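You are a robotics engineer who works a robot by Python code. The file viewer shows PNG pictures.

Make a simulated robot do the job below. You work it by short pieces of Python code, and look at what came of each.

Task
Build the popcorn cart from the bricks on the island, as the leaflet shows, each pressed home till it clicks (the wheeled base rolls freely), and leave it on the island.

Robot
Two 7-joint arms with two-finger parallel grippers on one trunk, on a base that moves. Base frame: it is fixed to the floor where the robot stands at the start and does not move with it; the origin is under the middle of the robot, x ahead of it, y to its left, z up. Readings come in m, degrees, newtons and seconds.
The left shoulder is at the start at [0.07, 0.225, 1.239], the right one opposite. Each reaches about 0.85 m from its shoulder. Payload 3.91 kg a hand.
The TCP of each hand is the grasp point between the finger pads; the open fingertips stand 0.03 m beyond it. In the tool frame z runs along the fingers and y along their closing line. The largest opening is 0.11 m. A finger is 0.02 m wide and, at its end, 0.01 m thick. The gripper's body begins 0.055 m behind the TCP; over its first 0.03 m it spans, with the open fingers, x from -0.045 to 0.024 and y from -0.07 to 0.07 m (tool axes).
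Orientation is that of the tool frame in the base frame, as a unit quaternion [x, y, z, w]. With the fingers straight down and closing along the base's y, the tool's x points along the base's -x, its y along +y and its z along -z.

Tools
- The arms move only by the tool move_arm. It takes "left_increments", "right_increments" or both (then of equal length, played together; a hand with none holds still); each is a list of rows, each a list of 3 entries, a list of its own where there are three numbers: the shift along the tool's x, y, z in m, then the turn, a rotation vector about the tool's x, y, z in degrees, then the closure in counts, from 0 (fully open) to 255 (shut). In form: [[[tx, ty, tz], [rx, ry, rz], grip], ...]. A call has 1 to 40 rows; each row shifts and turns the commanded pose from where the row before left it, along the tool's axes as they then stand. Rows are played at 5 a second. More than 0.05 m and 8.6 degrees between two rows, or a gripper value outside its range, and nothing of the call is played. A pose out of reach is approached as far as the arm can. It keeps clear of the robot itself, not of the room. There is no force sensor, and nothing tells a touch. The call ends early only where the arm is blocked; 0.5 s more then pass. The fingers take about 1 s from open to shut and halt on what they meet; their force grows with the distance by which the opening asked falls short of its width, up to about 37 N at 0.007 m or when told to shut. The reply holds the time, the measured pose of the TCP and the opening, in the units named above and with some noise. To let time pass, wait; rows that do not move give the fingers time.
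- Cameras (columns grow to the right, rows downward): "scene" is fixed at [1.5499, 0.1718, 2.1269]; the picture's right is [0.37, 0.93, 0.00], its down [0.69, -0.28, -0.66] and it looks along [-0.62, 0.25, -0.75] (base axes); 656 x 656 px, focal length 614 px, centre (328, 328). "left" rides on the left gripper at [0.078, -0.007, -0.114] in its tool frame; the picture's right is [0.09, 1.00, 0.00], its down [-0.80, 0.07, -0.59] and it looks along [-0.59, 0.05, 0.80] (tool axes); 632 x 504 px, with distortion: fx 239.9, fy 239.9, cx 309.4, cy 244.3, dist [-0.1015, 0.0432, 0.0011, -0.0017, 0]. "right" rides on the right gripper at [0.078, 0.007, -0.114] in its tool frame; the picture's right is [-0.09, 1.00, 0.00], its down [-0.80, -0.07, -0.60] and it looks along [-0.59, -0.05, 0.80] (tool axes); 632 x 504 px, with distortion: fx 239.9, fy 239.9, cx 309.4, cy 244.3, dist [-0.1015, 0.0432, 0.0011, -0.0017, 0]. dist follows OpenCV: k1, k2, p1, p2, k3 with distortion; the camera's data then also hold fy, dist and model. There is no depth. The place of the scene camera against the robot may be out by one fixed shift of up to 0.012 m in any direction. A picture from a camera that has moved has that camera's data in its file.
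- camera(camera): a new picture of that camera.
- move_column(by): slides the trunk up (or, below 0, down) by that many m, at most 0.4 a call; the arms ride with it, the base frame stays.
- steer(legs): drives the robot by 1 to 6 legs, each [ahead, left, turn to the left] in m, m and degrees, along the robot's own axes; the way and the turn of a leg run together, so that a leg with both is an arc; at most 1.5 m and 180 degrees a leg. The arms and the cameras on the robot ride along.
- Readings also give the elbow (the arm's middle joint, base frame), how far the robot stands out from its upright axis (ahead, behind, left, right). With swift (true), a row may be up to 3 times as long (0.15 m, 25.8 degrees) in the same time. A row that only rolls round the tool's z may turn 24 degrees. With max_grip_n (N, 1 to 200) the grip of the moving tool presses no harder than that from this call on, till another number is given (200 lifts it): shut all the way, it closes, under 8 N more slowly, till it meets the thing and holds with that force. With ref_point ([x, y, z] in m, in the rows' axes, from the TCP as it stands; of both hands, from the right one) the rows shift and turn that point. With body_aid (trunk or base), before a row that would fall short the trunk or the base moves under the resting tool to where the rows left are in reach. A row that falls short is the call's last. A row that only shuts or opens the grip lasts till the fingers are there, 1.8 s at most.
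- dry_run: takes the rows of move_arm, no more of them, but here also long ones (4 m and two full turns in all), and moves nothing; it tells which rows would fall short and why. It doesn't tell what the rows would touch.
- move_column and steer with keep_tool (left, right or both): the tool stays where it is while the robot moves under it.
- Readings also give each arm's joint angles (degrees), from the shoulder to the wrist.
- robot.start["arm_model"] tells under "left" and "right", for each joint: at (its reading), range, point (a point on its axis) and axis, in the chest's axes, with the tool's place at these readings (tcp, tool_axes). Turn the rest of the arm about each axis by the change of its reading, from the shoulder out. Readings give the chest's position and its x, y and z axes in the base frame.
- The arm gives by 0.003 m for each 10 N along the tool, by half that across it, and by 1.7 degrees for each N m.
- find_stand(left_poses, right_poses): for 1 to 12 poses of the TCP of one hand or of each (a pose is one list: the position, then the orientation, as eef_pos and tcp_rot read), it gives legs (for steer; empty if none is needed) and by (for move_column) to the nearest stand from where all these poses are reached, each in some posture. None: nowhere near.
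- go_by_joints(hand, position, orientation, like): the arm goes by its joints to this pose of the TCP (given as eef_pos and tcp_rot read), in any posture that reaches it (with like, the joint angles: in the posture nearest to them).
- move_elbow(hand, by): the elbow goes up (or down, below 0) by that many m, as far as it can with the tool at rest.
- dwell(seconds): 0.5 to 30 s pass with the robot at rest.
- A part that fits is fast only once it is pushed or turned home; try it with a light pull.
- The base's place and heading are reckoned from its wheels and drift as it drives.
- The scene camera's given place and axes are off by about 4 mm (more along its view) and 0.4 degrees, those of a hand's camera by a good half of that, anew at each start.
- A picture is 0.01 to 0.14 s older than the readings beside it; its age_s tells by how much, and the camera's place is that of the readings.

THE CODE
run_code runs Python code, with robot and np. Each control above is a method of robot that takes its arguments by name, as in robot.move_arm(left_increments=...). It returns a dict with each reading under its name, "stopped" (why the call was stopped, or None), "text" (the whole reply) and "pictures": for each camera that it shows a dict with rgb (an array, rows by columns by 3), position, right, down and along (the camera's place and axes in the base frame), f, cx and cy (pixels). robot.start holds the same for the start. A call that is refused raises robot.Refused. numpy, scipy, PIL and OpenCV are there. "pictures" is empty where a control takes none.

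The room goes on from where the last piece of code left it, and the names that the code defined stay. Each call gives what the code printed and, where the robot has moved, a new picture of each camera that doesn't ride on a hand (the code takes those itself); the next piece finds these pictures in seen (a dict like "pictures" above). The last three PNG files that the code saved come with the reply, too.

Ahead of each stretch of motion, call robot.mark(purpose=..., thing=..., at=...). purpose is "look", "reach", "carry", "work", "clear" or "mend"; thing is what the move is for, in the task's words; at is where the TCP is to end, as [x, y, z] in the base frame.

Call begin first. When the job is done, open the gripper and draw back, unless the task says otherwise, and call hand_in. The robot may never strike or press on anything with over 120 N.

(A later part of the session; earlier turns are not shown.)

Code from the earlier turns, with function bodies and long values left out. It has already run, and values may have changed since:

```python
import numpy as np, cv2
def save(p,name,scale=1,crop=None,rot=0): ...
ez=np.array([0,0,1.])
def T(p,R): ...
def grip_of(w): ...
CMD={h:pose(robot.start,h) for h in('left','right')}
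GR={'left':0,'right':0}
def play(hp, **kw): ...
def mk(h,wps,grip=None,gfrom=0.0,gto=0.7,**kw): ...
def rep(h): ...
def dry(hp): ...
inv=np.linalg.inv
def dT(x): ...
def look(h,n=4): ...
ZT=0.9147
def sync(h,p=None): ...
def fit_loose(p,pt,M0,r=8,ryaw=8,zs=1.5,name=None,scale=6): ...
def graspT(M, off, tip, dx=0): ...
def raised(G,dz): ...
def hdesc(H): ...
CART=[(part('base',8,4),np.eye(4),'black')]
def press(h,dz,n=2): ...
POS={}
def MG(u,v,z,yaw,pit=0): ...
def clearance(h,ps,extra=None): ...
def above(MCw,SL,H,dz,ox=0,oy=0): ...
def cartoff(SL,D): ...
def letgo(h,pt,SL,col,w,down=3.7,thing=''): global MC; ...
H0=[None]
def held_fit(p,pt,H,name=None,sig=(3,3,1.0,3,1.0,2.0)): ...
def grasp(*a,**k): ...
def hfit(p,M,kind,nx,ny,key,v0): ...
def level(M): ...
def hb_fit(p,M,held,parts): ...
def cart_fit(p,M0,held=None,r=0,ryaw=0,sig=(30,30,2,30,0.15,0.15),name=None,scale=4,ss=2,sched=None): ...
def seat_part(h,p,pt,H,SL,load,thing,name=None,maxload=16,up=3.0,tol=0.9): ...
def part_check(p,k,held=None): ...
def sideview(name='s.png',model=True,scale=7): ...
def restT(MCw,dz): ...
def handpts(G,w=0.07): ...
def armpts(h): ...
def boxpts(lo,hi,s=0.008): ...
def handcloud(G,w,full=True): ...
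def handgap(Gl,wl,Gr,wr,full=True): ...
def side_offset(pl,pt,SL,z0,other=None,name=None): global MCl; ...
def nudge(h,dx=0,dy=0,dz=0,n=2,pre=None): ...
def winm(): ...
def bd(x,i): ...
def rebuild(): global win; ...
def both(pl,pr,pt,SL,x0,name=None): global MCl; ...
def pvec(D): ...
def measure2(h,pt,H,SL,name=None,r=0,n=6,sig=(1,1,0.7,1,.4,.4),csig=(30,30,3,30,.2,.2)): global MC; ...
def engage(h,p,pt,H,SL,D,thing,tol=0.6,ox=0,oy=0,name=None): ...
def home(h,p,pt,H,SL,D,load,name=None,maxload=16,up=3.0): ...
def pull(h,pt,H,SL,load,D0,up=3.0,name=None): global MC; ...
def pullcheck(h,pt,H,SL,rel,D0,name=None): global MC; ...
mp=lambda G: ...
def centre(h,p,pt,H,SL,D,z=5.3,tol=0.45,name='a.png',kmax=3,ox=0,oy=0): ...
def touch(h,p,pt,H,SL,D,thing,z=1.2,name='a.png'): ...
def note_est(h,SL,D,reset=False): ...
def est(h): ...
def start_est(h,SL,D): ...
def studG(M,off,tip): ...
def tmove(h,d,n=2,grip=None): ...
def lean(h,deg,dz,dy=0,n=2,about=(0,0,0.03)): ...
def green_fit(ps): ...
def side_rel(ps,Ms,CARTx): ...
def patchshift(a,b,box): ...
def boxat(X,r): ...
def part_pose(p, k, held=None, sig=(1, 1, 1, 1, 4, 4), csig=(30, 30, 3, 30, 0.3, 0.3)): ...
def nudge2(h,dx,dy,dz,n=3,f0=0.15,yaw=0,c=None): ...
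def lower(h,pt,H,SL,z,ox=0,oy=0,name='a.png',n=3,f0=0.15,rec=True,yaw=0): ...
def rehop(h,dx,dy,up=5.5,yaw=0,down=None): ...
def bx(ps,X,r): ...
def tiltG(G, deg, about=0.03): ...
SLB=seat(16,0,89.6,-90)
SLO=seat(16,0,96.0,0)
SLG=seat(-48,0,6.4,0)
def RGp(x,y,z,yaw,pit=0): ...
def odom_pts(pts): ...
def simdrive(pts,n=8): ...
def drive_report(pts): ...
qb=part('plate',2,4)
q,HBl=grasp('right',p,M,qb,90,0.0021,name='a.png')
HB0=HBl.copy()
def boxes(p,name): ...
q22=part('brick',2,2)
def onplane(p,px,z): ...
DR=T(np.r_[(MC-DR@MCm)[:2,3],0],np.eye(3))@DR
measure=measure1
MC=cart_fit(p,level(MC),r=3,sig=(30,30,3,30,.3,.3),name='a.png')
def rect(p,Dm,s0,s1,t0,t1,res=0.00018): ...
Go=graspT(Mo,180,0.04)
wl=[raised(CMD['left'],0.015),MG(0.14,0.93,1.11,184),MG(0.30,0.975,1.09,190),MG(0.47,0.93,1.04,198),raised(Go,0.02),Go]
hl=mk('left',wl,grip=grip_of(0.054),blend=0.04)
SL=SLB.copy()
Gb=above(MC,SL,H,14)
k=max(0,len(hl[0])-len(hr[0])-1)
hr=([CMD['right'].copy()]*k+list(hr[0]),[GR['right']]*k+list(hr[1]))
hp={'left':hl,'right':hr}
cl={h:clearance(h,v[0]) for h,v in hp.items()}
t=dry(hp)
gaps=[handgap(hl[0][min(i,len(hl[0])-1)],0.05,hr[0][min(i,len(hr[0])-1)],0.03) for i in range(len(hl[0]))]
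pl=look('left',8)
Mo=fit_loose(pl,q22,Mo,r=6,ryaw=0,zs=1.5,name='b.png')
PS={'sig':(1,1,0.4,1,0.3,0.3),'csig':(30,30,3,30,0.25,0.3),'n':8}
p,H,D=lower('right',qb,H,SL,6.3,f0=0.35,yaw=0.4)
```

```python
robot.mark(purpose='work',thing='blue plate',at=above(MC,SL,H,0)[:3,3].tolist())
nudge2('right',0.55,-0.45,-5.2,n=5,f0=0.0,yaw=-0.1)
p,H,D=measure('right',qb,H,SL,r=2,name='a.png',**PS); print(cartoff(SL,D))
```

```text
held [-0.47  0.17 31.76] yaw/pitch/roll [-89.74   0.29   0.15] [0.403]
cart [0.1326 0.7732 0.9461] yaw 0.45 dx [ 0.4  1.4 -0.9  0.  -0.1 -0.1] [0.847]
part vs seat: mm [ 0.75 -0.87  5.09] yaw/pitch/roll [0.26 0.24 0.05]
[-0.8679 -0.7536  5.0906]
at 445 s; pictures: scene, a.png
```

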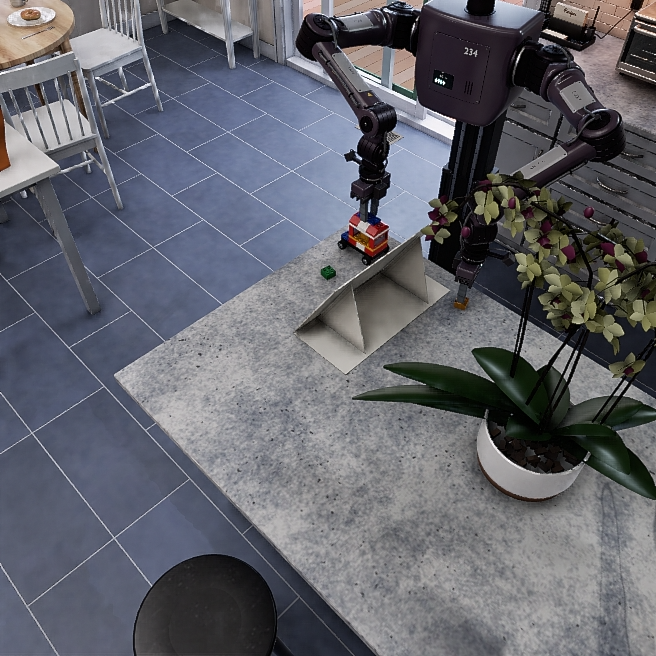

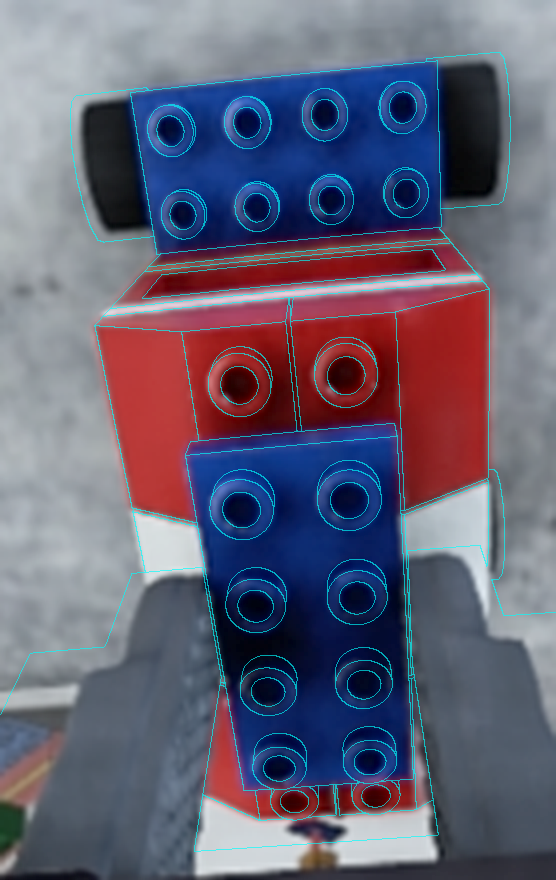

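```python
robot.mark(purpose='mend',thing='blue plate',at=above(MC,SL,H,0)[:3,3].tolist())
P=CMD['right'].copy(); d=MC[:3,:3]@np.array([0.4,0.5,0])*1e-3
ps=[raised(P,0.003),raised(P,0.0052),raised(P,0.0052),T(P[:3,3]+d+ez*0.0052,P[:3,:3])]; play({'right':(ps,[GR['right']]*4)})
p,H,D=measure('right',qb,H,SL,r=2,name='a.png',**PS); print(cartoff(SL,D))
```

```text
held [-0.61  0.13 31.96] yaw/pitch/roll [-89.75   0.28   0.25] [0.4]
cart [0.1315 0.7733 0.9461] yaw 0.41 dx [-1.1  0.1 -0.  -0.  -0.1 -0. ] [0.852]
part vs seat: mm [ 0.43 -0.06  5.46] yaw/pitch/roll [ 0.23  0.12 -0.2 ]
[-0.0581 -0.434   5.457 ]
at 446 s; pictures: scene, a.png
```

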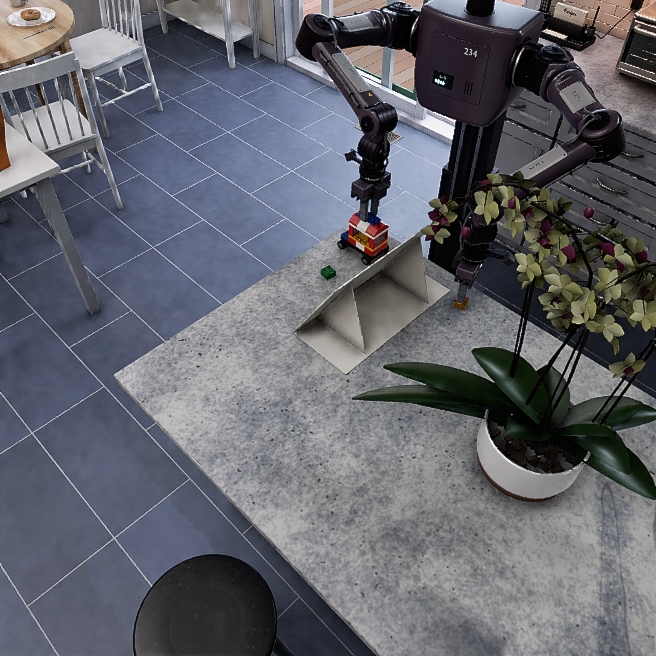

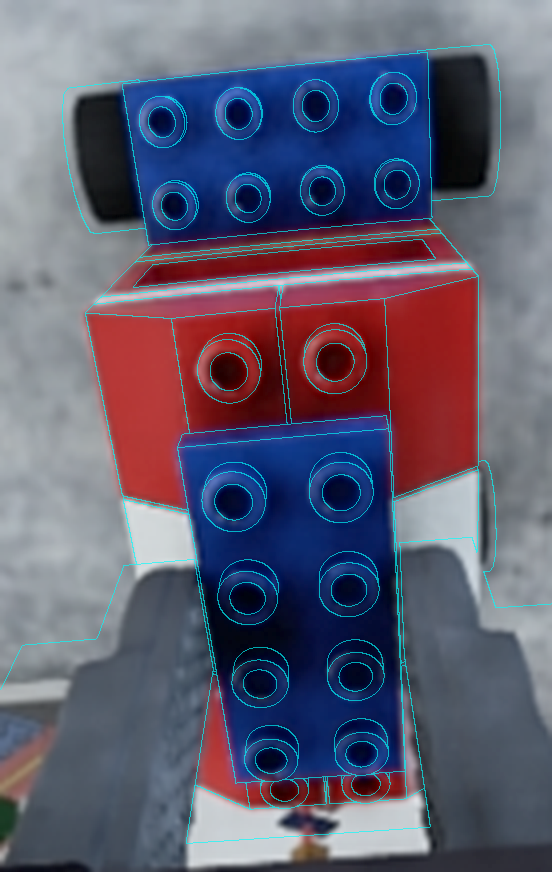

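```python
robot.mark(purpose='work',thing='blue plate',at=above(MC,SL,H,0)[:3,3].tolist())
nudge2('right',-0.15,0.4,-3.6,n=4,f0=-0.1,yaw=-0.15)
p,H,D=measure('right',qb,H,SL,r=2,name='a.png',**PS); print(cartoff(SL,D))
```

```text
held [-0.54  0.14 31.9 ] yaw/pitch/roll [-89.78   0.28   0.15] [0.407]
cart [0.1325 0.7713 0.9475] yaw 0.36 dx [ 1.  -2.   1.4 -0.   0.1 -0.2] [0.844]
part vs seat: mm [-0.14 -0.26  4.47] yaw/pitch/roll [ 0.07 -0.09 -0.24]
[-0.2608  0.1411  4.4709]
at 447 s; pictures: scene, a.png
```

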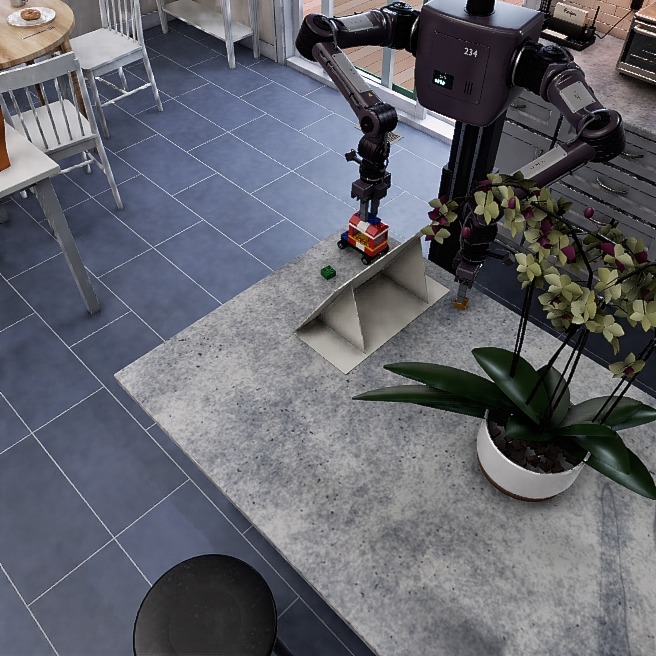

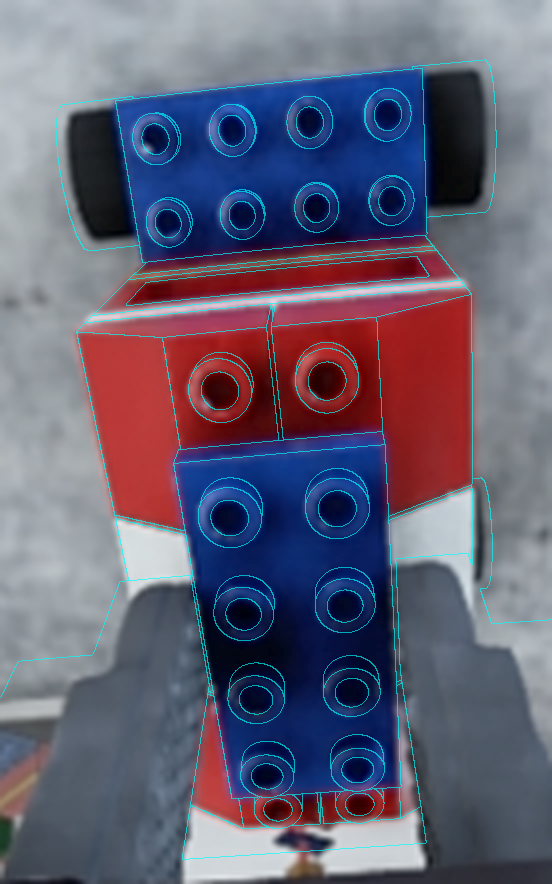

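```python
z1=D[2,3]; PS['sig']=(1,1,2,1,1,1); PS['csig']=(30,30,3,30,0.25,0.6)
press('right',0.013,n=5); p,H,D=measure('right',qb,H,SL,r=2,name='a.png',**PS); print(cartoff(SL,D),'drop',(z1-D[2,3])*1e3); save(p,'b.png',7,(220,110,400,280))
```

```text
right at [0.1489 0.772  1.0681] err mm [ 1.3  2.5 11.5] rot err [-0.52 -0.44  0.2 ] open 0.0306 q [100.5, 17.3, -115.6, 97.1, -66.5, 6.7, 87.5] t 448.7
held [-0.43  0.13 30.66] yaw/pitch/roll [-90.02   0.41   0.58] [0.416]
cart [0.134  0.7715 0.9468] yaw 0.41 dx [ 1.5  0.2 -0.7  0.  -0.1 -0.1] [0.863]
part vs seat: mm [-0.03 -0.4   0.99] yaw/pitch/roll [-0.03 -0.06  0.49]
[-0.4016  0.0315  0.9945] drop 3.4764511699639926
at 449 s; pictures: scene, a.png, b.png
```

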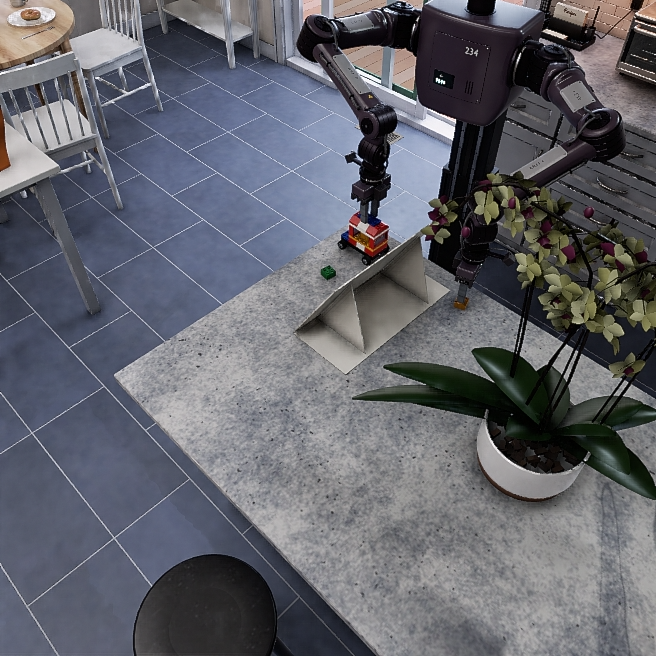

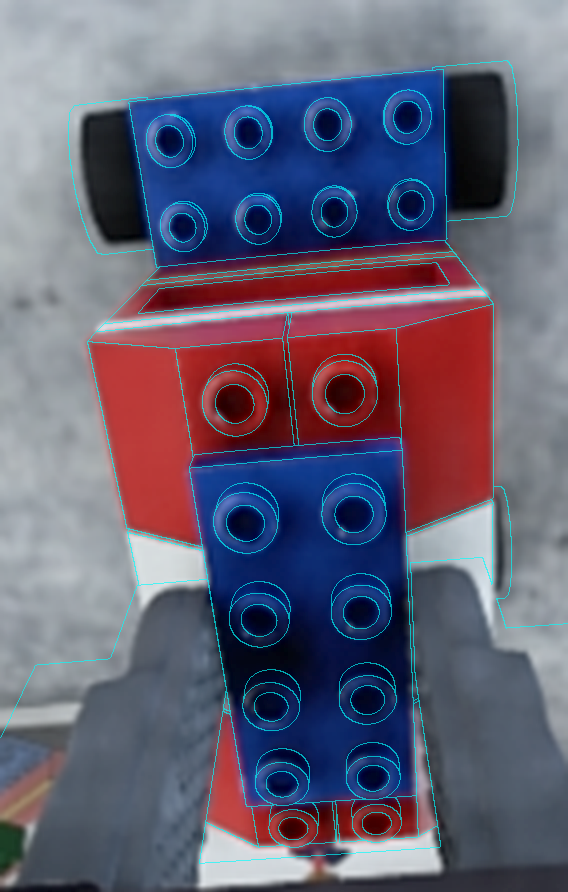

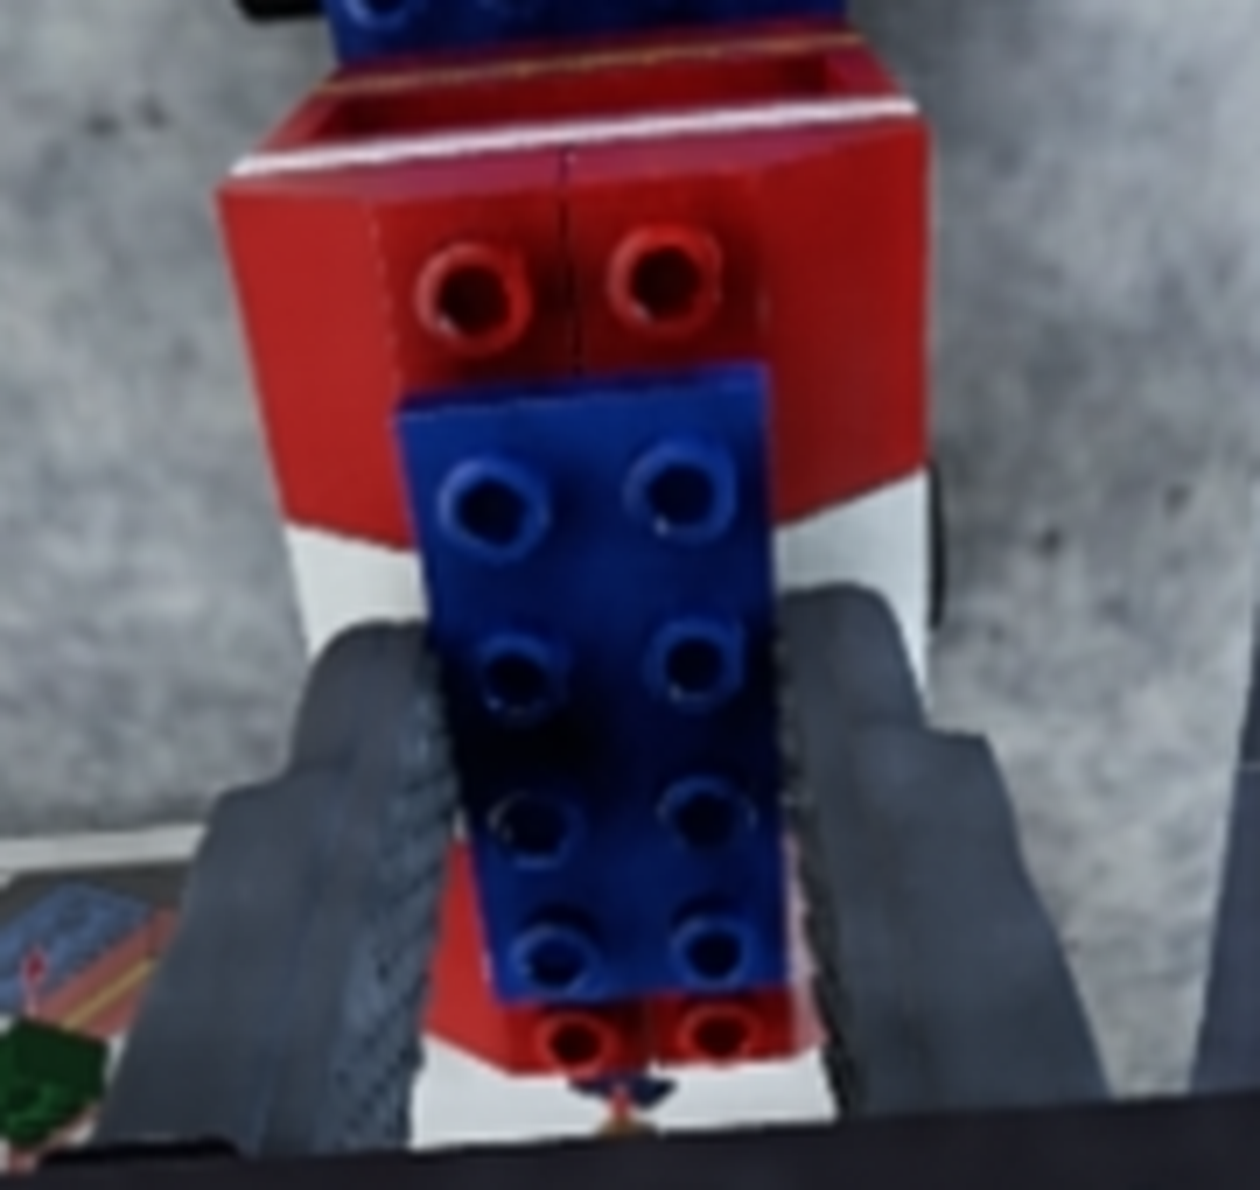

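```python
pp0=p
ok,p,H,D=pull('right',qb,H,SL,11,D,up=3.3,name='a.png'); print(ok,cartoff(SL,D),MC[2,3])
```

```text
right at [0.1461 0.7718 1.0712] err mm [-1.2  1.3  0.3] rot err [-0.36 -0.06  0.2 ] open 0.0307 q [101.0, 17.7, -115.2, 98.0, -67.3, 7.0, 88.0] t 450.0
held [-0.36  0.07 30.52] yaw/pitch/roll [-90.    -0.1    0.53] [0.416]
cart [0.1306 0.772  0.95  ] yaw 0.41 dx [ 0.  -0.2  0.  -0.   0.2  0.1] [0.852]
part vs seat: mm [ 0.01 -0.46  1.11] yaw/pitch/roll [ 0.02 -0.46  0.41]
HOLDS
True [-0.4601 -0.0121  1.1111] 0.9500104711455543
at 450 s; pictures: scene, a.png
```

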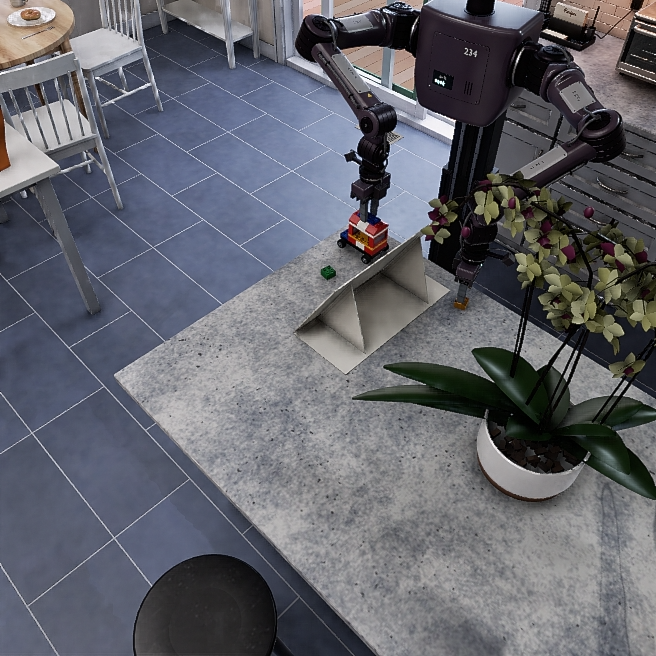

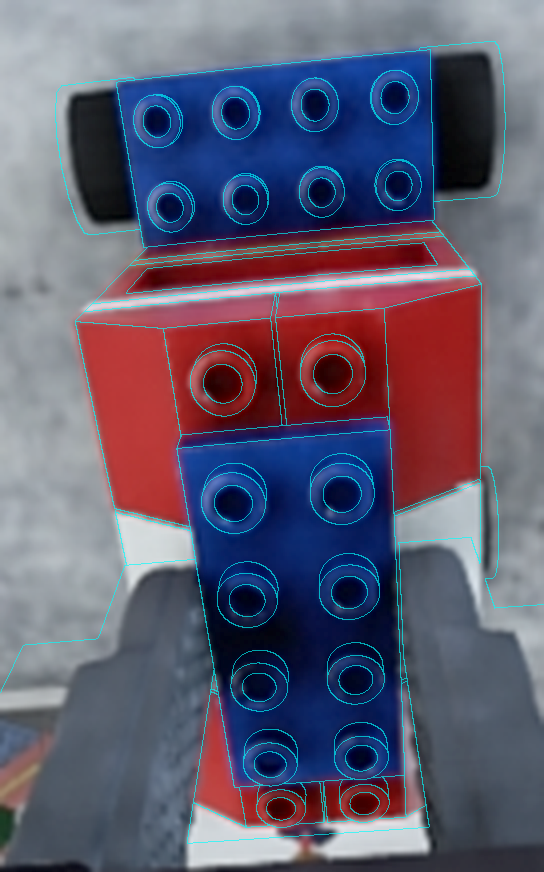

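```python
p=letgo('right',qb,SL,'blue',0.054,down=3.1,thing='blue plate'); part_pose(p,-1)
def cartdist(Gc,w,parts):
    P_=handcloud(Gc,w,True); best=[]
    for a,m,c in parts:
        Q=(P_-m[:3,3])@m[:3,:3]; lo=np.array([-a['a'],-a['b'],0]); hi=np.array([a['a'],a['b'],a['h']+0.0042])
        d=np.linalg.norm(np.maximum(np.maximum(lo-Q,Q-hi),0),axis=1).min(); best.append((round(d*1e3,1),c,np.round(m[:3,3]*1e3).tolist()))
    return sorted(best)[:4]
full_=[c for c in CART if c[0]['kind']!='base']+[(q22,SLO,'orange')]
for tl in (8,12,15):
    Gc=tiltG(graspT(SLG,0,0.009),tl); print(tl,np.round(Gc[:3,3]*1e3,1),np.round(Gc[:3,0],2),cartdist(Gc,0.05,full_))
```

```text
cart [0.13   0.7727 0.9472] yaw -0.12 dx [-0.6  0.7  0.5 -0.5 -0.  -0.1] [0.817]
part -1 blue xyz [-0.05  0.08  0.25] angles [0.05 0.89 0.01] sg [0.03 0.05 0.09 0.06 0.13 0.17] [0.821]
8 [-52.2   0.   45.1] [-0.99  0.   -0.14] [(np.float64(3.3), 'blue', [-48.0, 0.0, 0.0]), (np.float64(5.5), 'red', [-16.0, 0.0, 0.0]), (np.float64(5.6), 'blue', [16.0, 0.0, 90.0]), (np.float64(5.9), 'orange', [-8.0, 0.0, 19.0])]
12 [-54.2   0.   44.7] [-0.98  0.   -0.21] [(np.float64(2.5), 'blue', [-48.0, 0.0, 0.0]), (np.float64(5.6), 'red', [-16.0, 0.0, 0.0]), (np.float64(5.8), 'orange', [-8.0, 0.0, 19.0]), (np.float64(7.4), 'red', [-24.0, 0.0, 26.0])]
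15 [-55.8   0.   44.4] [-0.97  0.   -0.26] [(np.float64(2.0), 'blue', [-48.0, 0.0, 0.0]), (np.float64(5.7), 'red', [-16.0, 0.0, 0.0]), (np.float64(5.8), 'orange', [-8.0, 0.0, 19.0]), (np.float64(7.9), 'red', [-24.0, 0.0, 26.0])]
at 451 s; pictures: scene
```

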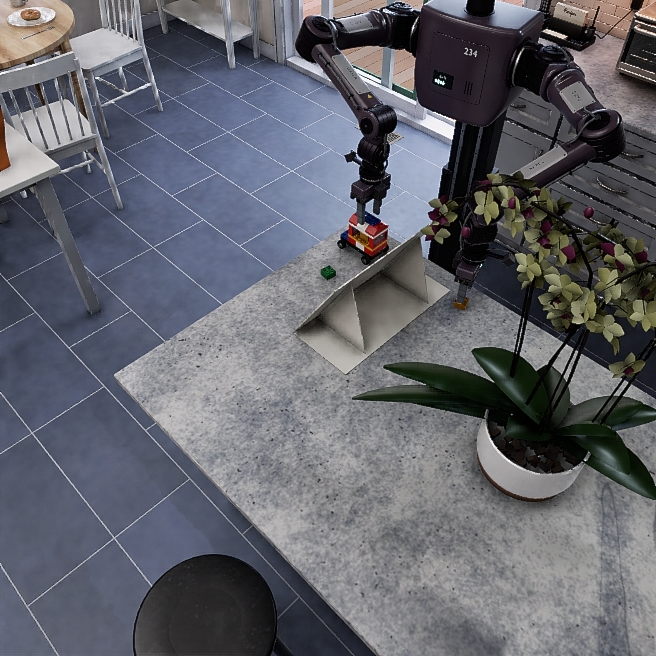

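```python
pl=look('left',8); Mo=fit_loose(pl,q22,Mo,r=2,ryaw=0,zs=1.5)
robot.mark(purpose='reach',thing='orange brick',at=graspT(Mo,180,0.007)[:3,3].tolist())
q,HO=grasp('left',pl,Mo,q22,180,0.007,name='a.png'); HO0=HO.copy()
assert 34.5<HO[2,3]*1e3<40 and abs(q['open']-0.0304)<0.0012
sync('left',q)
H=HO.copy(); SL=SLO.copy(); Gl=above(MC,SL,H,14); print(mp(Gl))
wl=[raised(CMD['left'],0.06),MG(0.47,0.93,1.05,198),MG(0.30,0.975,1.10,190),above(MC,SL,H,34,0,110),raised(Gl,0.015),Gl]
hl=mk('left',wl,blend=0.04)
TILT=14; Mg=DR@POS['green']; Mg[2,3]=ZT; Gg=tiltG(graspT(Mg,0,0.042),TILT); print(mp(Gg))
hr=mk('right',[raised(CMD['right'],0.04),MG(0.11,0.66,1.10,-6),raised(Gg,0.05),Gg],blend=0.03)
hp={'left':hl,'right':hr}; cl={h:clearance(h,v[0]) for h,v in hp.items()}; print(len(hl[0]),len(hr[0]),cl); t=dry(hp); print(t)
gaps=[handgap(hl[0][min(i,len(hl[0])-1)],0.03,hr[0][min(i,len(hr[0])-1)],0.054) for i in range(max(len(hl[0]),len(hr[0])))]; print(gaps)
allp=[c for c in CART if c[0]['kind']!='base']; print([cartdist(inv(MC)@g,0.054,allp)[0][0] for g in hr[0]])
```

```text
fit [0.478  0.7941 0.9156] yaw 18.86 dx [-0.4  -0.58  0.74  0.07] sg [0.2  0.06 0.41 0.2 ] [0.619]
left at [0.4795 0.7974 0.9529] err mm [0.2 3.6 0.3] rot err [ 0.21  0.08 -0.51] open 0.0303 q [87.3, 46.2, -121.4, 87.8, -56.5, -0.7, 51.4] t 453.2
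fit [0.478  0.7972 0.9164] yaw 18.86 dx [-1.56  0.1   0.85 -0.01] sg [0.2  0.06 0.35 0.23] [0.459]
in hand [-1.56 -0.09 36.49] yaw/pitch/roll [-179.52    0.03   -0.24]
(array([0.1272, 0.7815, 1.0937]), np.float64(1.0937), np.float64(179.5))
(array([0.1114, 0.6309, 0.9858]), np.float64(0.9858), np.float64(-8.0))
19 10 {'left': (np.float64(0.043), np.float64(0.038), np.float64(0.0), array([ 100.,    2., -110.,   84.,  -72.,   12.,   73.])), 'right': (np.float64(0.173), np.float64(0.079), np.float64(0.0), array([  87.,   16., -119.,   61.,  -49.,   16.,   69.]))}
every row is in reach
[np.float64(0.234), np.float64(0.233), np.float64(0.238), np.float64(0.262), np.float64(0.291), np.float64(0.302), np.float64(0.292), np.float64(0.275), np.float64(0.259), np.float64(0.242), np.float64(0.217), np.float64(0.187), np.float64(0.159), np.float64(0.138), np.float64(0.114), np.float64(0.08), np.float64(0.052), np.float64(0.038), np.float64(0.028)]
[np.float64(9.1), np.float64(20.0), np.float64(29.3), np.float64(27.0), np.float64(36.7), np.float64(50.2), np.float64(64.1), np.float64(50.5), np.float64(44.7), np.float64(44.3)]
at 453 s; pictures: scene, a.png
```

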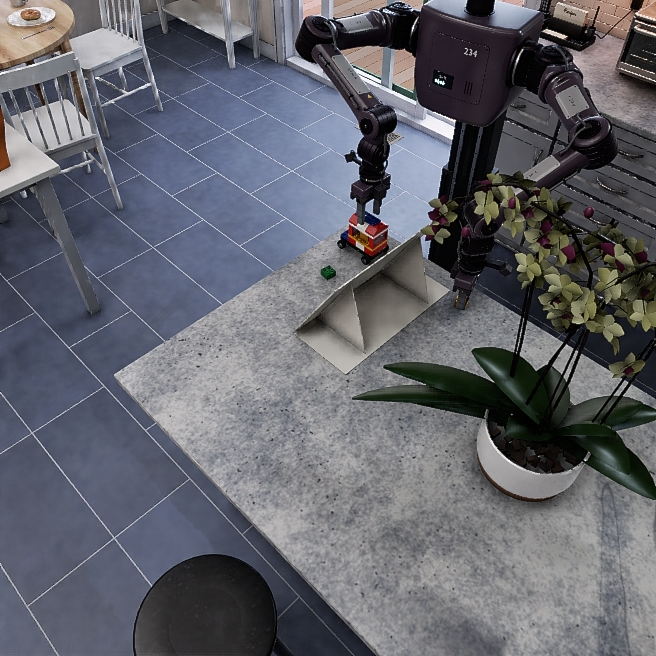

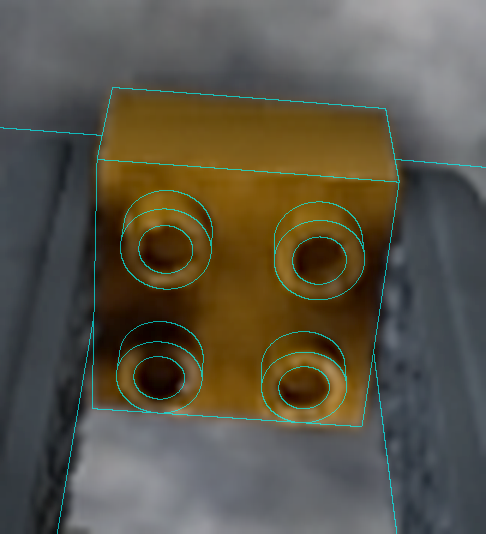

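```python
wl=[raised(CMD['left'],0.06),MG(0.47,0.93,1.05,198),MG(0.30,0.975,1.10,190)]
hl=mk('left',wl,blend=0.04); hp={'left':hl,'right':hr}; t=dry(hp); print(len(hl[0]),t); assert 'every row' in t
robot.mark(purpose='reach',thing='green brick',at=tiltG(graspT(Mg,0,0.010),TILT)[:3,3].tolist())
play(hp); rep('left'); rep('right')
p=look('right',8); Mg=fit_loose(p,q22,Mg,r=6,ryaw=0,zs=1.5,name='a.png'); print(hdesc(inv(p['tool'])@Mg))
```

```text
12 every row is in reach
left at [0.3179 0.9663 1.0977] err mm [-2.5 -0.3 -2.3] rot err [-0.01 -0.36  0.59] open 0.0303 q [106.3, 44.0, -115.6, 141.2, -72.4, -4.0, 95.5] t 456.6
right at [0.1339 0.6213 0.9854] err mm [ 2.8  0.6 -0.4] rot err [0.27 0.01 0.41] open 0.0535 q [87.0, 16.1, -119.2, 61.4, -48.5, 16.7, 68.8] t 456.6
fit [0.1363 0.6199 0.9155] yaw -8.29 dx [-1.89 -1.15  0.84 -0.21] sg [0.1  0.03 0.15 0.14] [0.694]
[14.5  -1.34 68.38] yaw/pitch/roll [-0.54 14.05 -0.37]
at 457 s; pictures: scene, a.png
```

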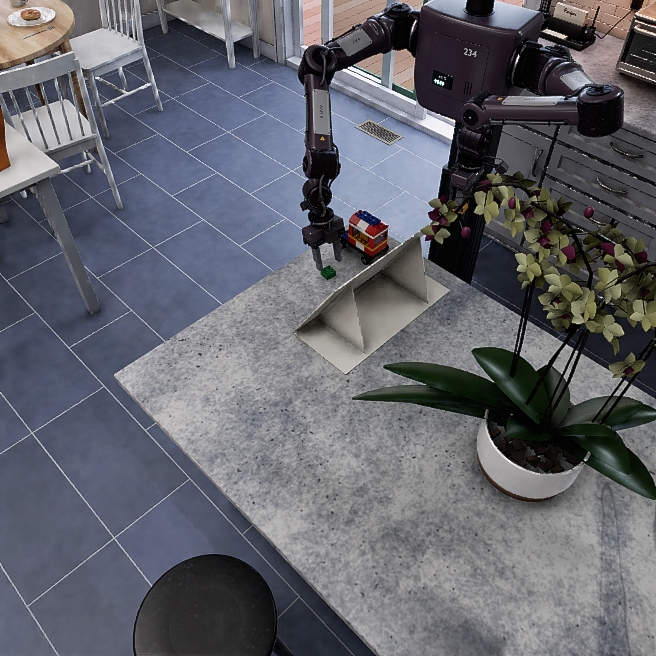

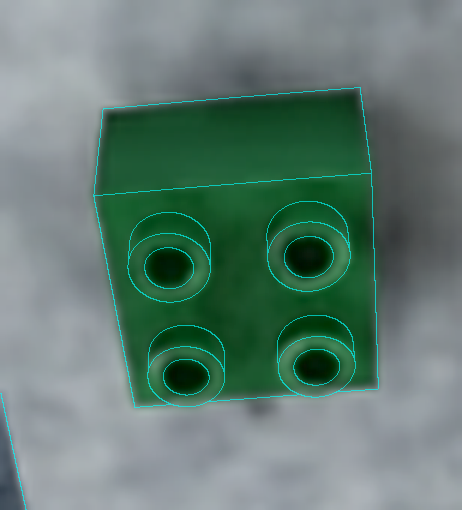

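```python
sync('right',p); G=tiltG(graspT(Mg,0,0.0092,-0.0008),TILT); top=CMD['right'][2,3]-G[2,3]
print(cartdist(inv(MC)@G,0.054,allp)[0])
ps,gs=mk('right',[raised(G,top*0.62),G],blend=0.008,a0=0.009,vend=0.006)
hp={'right':(ps+[G.copy(),G.copy()],gs+[gs[-1],255])}; t=dry(hp); assert 'every row' in t,t
play(hp); rep('right')
q=look('right',10); Mq=fit_loose(q,q22,T(np.r_[(q['tool']@inv(G)@Mg)[:2,3],Mg[2,3]],Mg[:3,:3]),r=3,ryaw=0,name='a.png'); HG=inv(q['tool'])@Mq; HG0=HG.copy(); print(hdesc(HG)); qg=q
print('tip above bottom',(inv(HG)@[0,0,0.0303,1])[:3]*1e3)
```

```text
(np.float64(44.4), 'red', [-16.0, -16.0, 70.0])
right at [0.1298 0.6208 0.954 ] err mm [-0.1 -0.1  0.2] rot err [ 0.14 -0.22  0.02] open 0.0303 q [83.0, 15.1, -119.7, 57.5, -45.9, 16.1, 67.4] t 458.7
fit [0.138  0.6197 0.9154] yaw -8.40 dx [ 1.57  0.01 -0.18 -0.11] sg [0.08 0.04 0.1  0.14] [0.728]
[ 1.57  0.01 39.47] yaw/pitch/roll [-0.06 14.28 -0.06]
tip above bottom [-0.7434 -0.0196  9.2776]
at 459 s; pictures: scene, a.png
```

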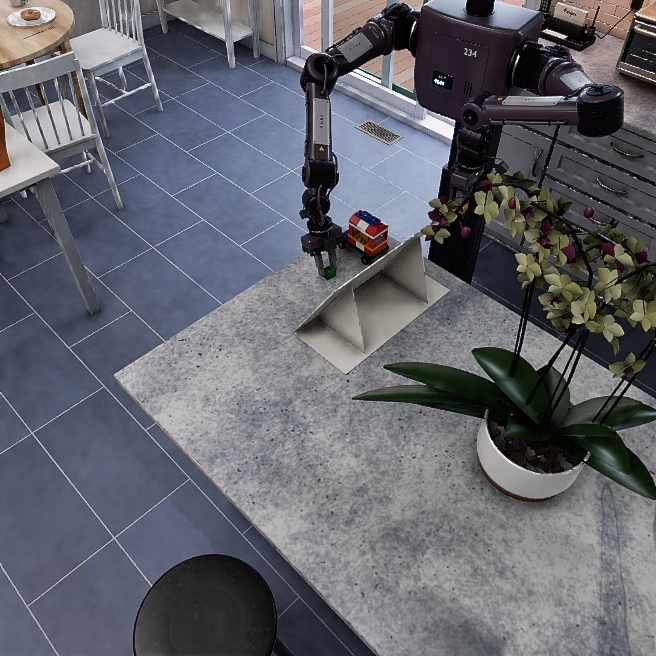

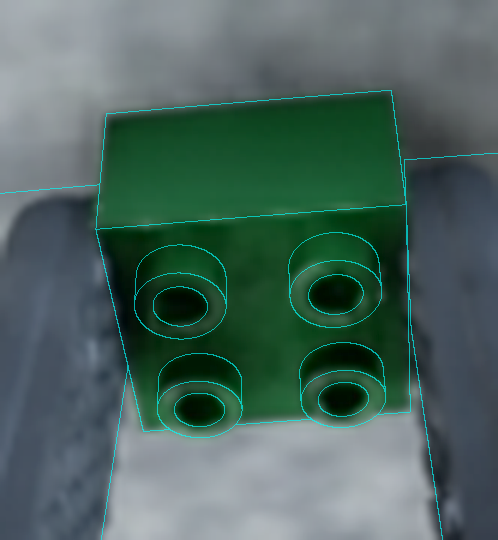

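```python
sync('right',q)
Gw=above(MC,SLG,HG,32,-85,0); print(mp(Gw))
Gm=above(MC,SLG,HG,32,-70,-125)
hr=mk('right',[raised(CMD['right'],0.05),Gm,Gw],blend=0.04)
H=HO.copy(); H0[0]=HO0.copy(); SL=SLO.copy(); Gl=above(MC,SL,H,14)
hl=mk('left',[above(MC,SL,H,34,0,110),raised(Gl,0.015),Gl],blend=0.04)
k=2; hl=([CMD['left'].copy()]*k+list(hl[0]),[GR['left']]*k+list(hl[1]))
hp={'left':hl,'right':hr}; cl={h:clearance(h,v[0]) for h,v in hp.items()}; print(len(hl[0]),len(hr[0]),cl); t=dry(hp); print(t)
gaps=[handgap(hl[0][min(i,len(hl[0])-1)],0.03,hr[0][min(i,len(hr[0])-1)],0.03) for i in range(max(len(hl[0]),len(hr[0])))]; print(min(gaps),handgap(above(MC,SL,H,-2),0.054,Gw,0.03))
cd=[cartdist(inv(MC)@g,0.03,allp)[0][0] for g in hr[0]]; print(cd)
assert 'every row' in t and min(gaps)>0.06 and min(cd)>25 and cl['left'][1]>0.03
robot.mark(purpose='carry',thing='orange brick',at=above(MC,SL,H,0)[:3,3].tolist())
play(hp); rep('left'); rep('right')
PS={'sig':(1,1,0.4,1,0.3,0.3),'csig':(30,30,3,30,0.25,0.3),'n':8}
p,H,D=measure('left',q22,H,SL,r=6,name='a.png',**PS); print(cartoff(SL,D)); start_est('left',SL,D)
pr=look('right',8); save(pr,'b.png',2)
```

```text
(array([-0.0314,  0.7817,  1.024 ]), np.float64(1.024), np.float64(0.0))
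13 10 {'left': (np.float64(0.127), np.float64(0.061), np.float64(0.0), array([ 102.,    1., -112.,   85.,  -69.,   14.,   75.])), 'right': (np.float64(0.164), np.float64(0.073), np.float64(0.0), array([  99.,   56., -125.,  111.,  -50.,    2.,   61.]))}
every row is in reach
0.095 0.091
[np.float64(44.6), np.float64(44.6), np.float64(46.0), np.float64(51.6), np.float64(62.2), np.float64(70.0), np.float64(65.1), np.float64(68.3), np.float64(70.6), np.float64(71.7)]
left at [0.1471 0.7719 1.0915] err mm [ 0.1 -0.6 -2.2] rot err [-0.23 -0.19  0.21] open 0.0303 q [103.2, 0.5, -114.3, 86.3, -66.9, 14.3, 76.6] t 462.5
right at [-0.0119  0.7747  1.0244] err mm [-1.1  1.4  0.4] rot err [-0.17 -0.18  0.08] open 0.0303 q [99.7, 55.4, -126.0, 111.8, -49.0, 1.6, 62.0] t 462.5
held [-1.78  0.07 36.58] yaw/pitch/roll [-179.81    0.3    -0.18] [0.221]
cart [0.131  0.7727 0.9468] yaw 0.06 dx [ 1.  -0.  -0.4  0.2  0.1  0.2] [0.842]
part vs seat: mm [-1.79 -0.65 12.15] yaw/pitch/roll [-0.34 -0.21 -0.35]
[-1.7948 -0.6498 12.1501]
at 463 s; pictures: scene, a.png, b.png
```

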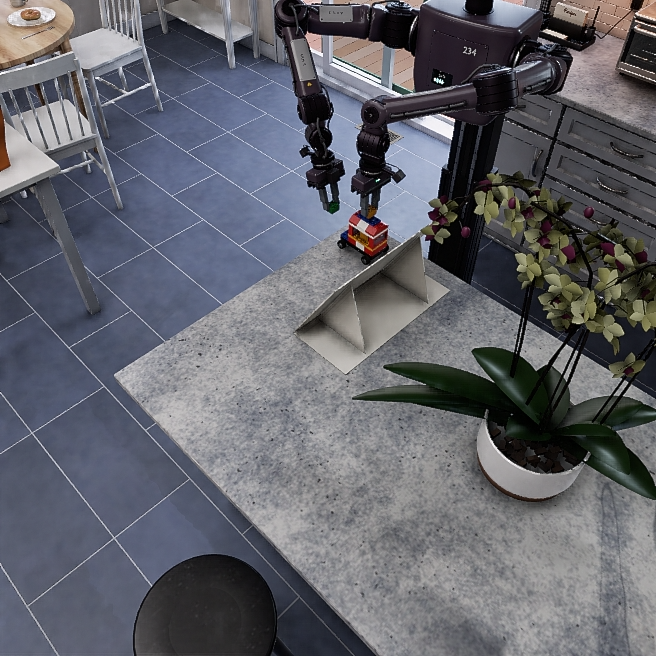

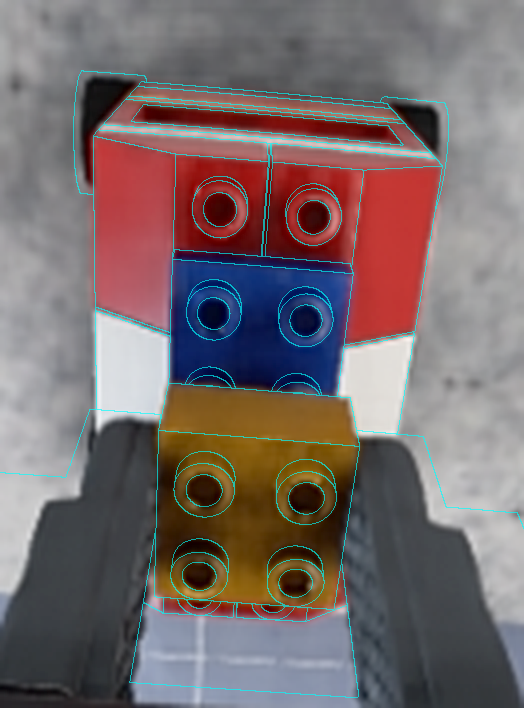

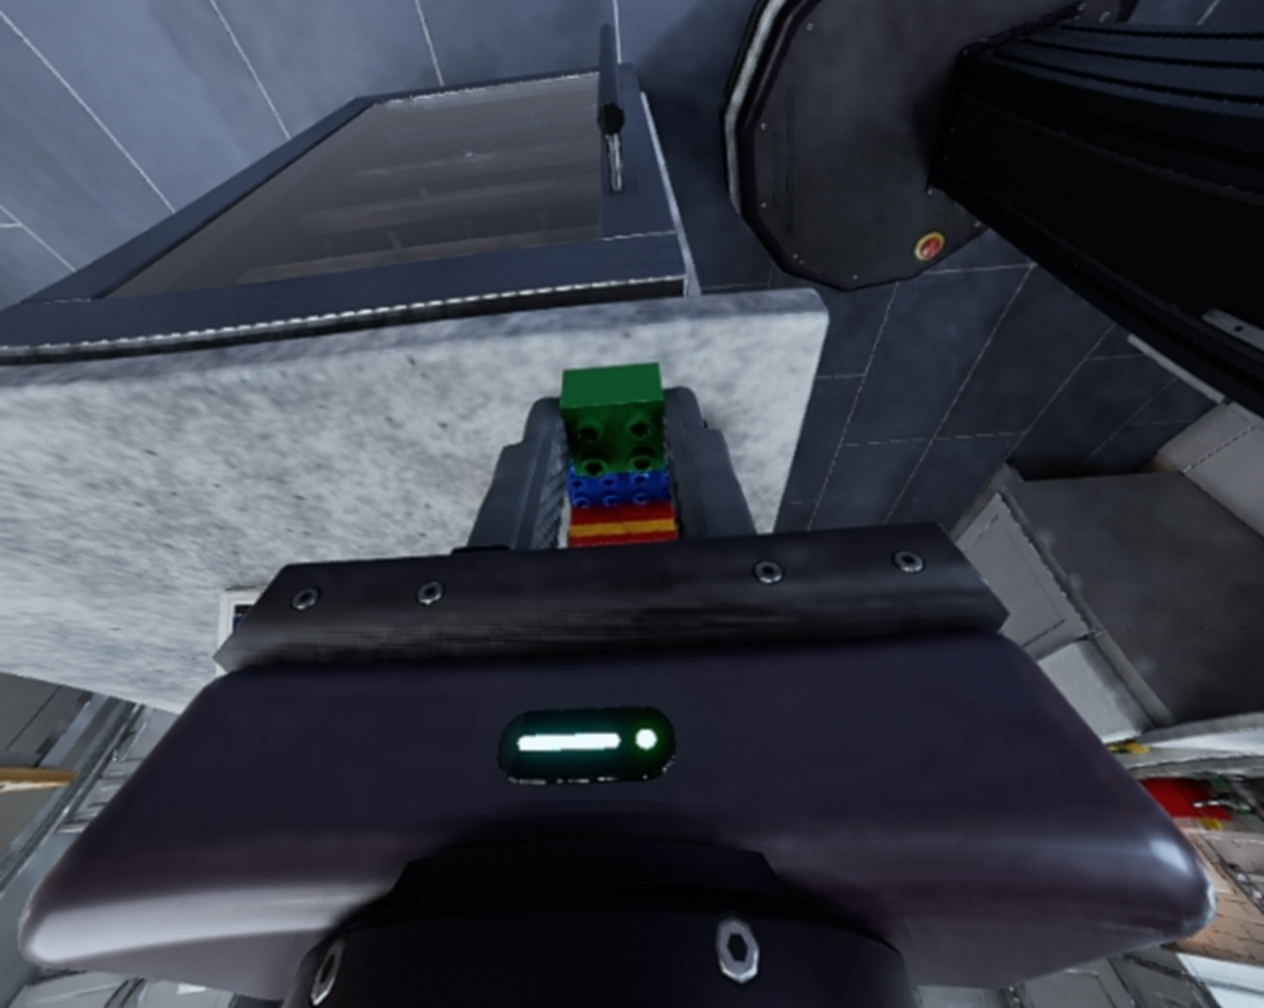

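```python
p,H,D=lower('left',q22,H,SL,6.4,ox=0.2,f0=0.35,yaw=0.3); print(est('left'))
```

```text
held [-1.82  0.06 36.61] yaw/pitch/roll [-179.83    0.4    -0.19] [0.262]
cart [0.1314 0.7738 0.9463] yaw 0.02 dx [ 0.4  1.1 -0.5 -0.   0.2  0.2] [0.826]
part vs seat: mm [-0.09 -0.08  5.26] yaw/pitch/roll [ 0.18 -0.18 -0.24]
   -> [-0.09 -0.08  5.26] aimed 0.2 0 6.4
[ 0.0102 -0.0568  5.6384]
at 463 s; pictures: scene, a.png
```

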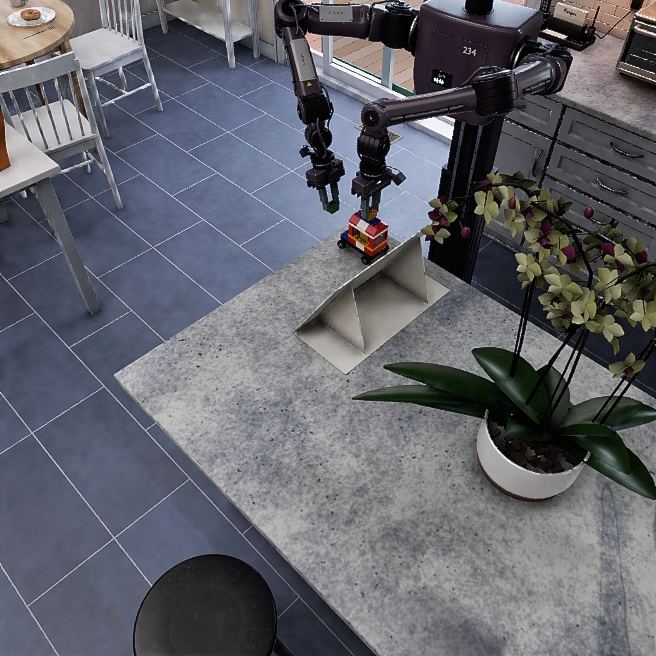

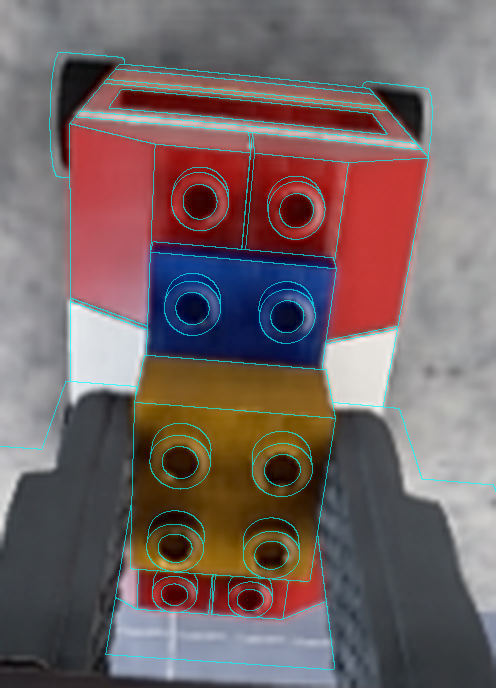

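```python
robot.mark(purpose='work',thing='orange brick',at=above(MC,SL,H,0)[:3,3].tolist())
nudge2('left',0.15,0.05,-3.9,n=3,f0=0.15)
p,H,D=measure('left',q22,H,SL,r=2,name='a.png',**PS); print(cartoff(SL,D))
```

```text
held [-1.75  0.04 36.47] yaw/pitch/roll [-179.88    0.46   -0.2 ] [0.26]
cart [0.1289 0.7721 0.9465] yaw 0.26 dx [-2.5 -1.8  0.3  0.2  0.2  0.2] [0.823]
part vs seat: mm [ 0.34 -0.09  4.14] yaw/pitch/roll [ 0.02 -0.04 -0.36]
[ 0.3412 -0.0895  4.1403]
at 464 s; pictures: scene, a.png
```

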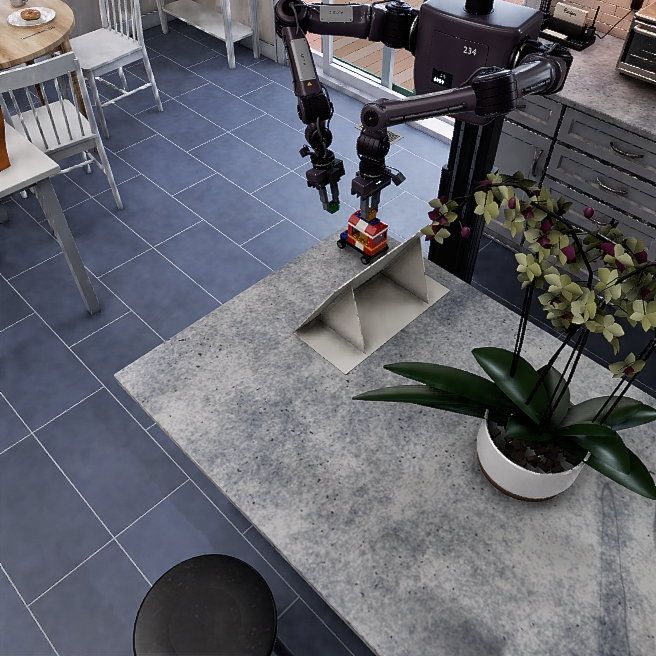

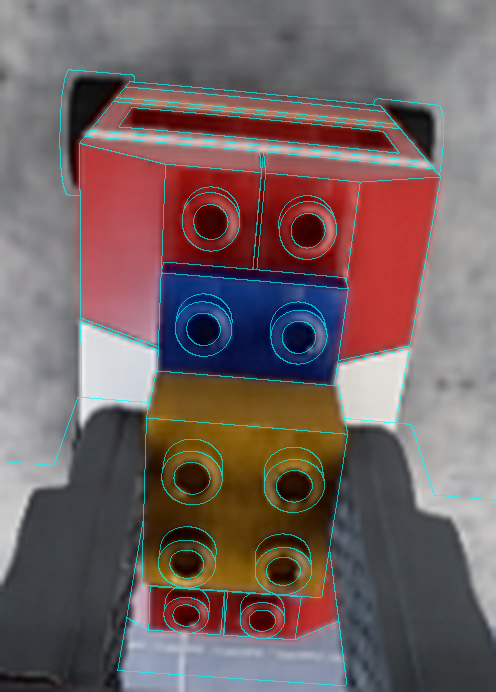

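```python
z1=D[2,3]; PS['sig']=(1,1,2,1,1,1); PS['csig']=(30,30,3,30,0.25,0.6)
press('left',0.0115,n=5); p,H,D=measure('left',q22,H,SL,r=2,name='a.png',**PS); print(cartoff(SL,D),'drop',(z1-D[2,3])*1e3); save(p,'b.png',7,(220,110,400,280))
```

```text
left at [0.1464 0.7725 1.0799] err mm [-2.5 -1.7  7.3] rot err [-0.12 -0.17  0.49] open 0.0303 q [101.5, 0.0, -115.0, 84.7, -66.1, 13.5, 76.3] t 465.6
held [-2.15 -0.01 36.81] yaw/pitch/roll [-179.86    1.09   -0.01] [0.291]
cart [0.1281 0.7727 0.9464] yaw 0.30 dx [-0.8  0.7 -0.1  0.   0.1  0.2] [0.821]
part vs seat: mm [-0.04 -0.1   0.71] yaw/pitch/roll [ 0.04  0.78 -0.04]
[-0.0388 -0.1044  0.7119] drop 3.4283182852191603
at 466 s; pictures: scene, a.png, b.png
```

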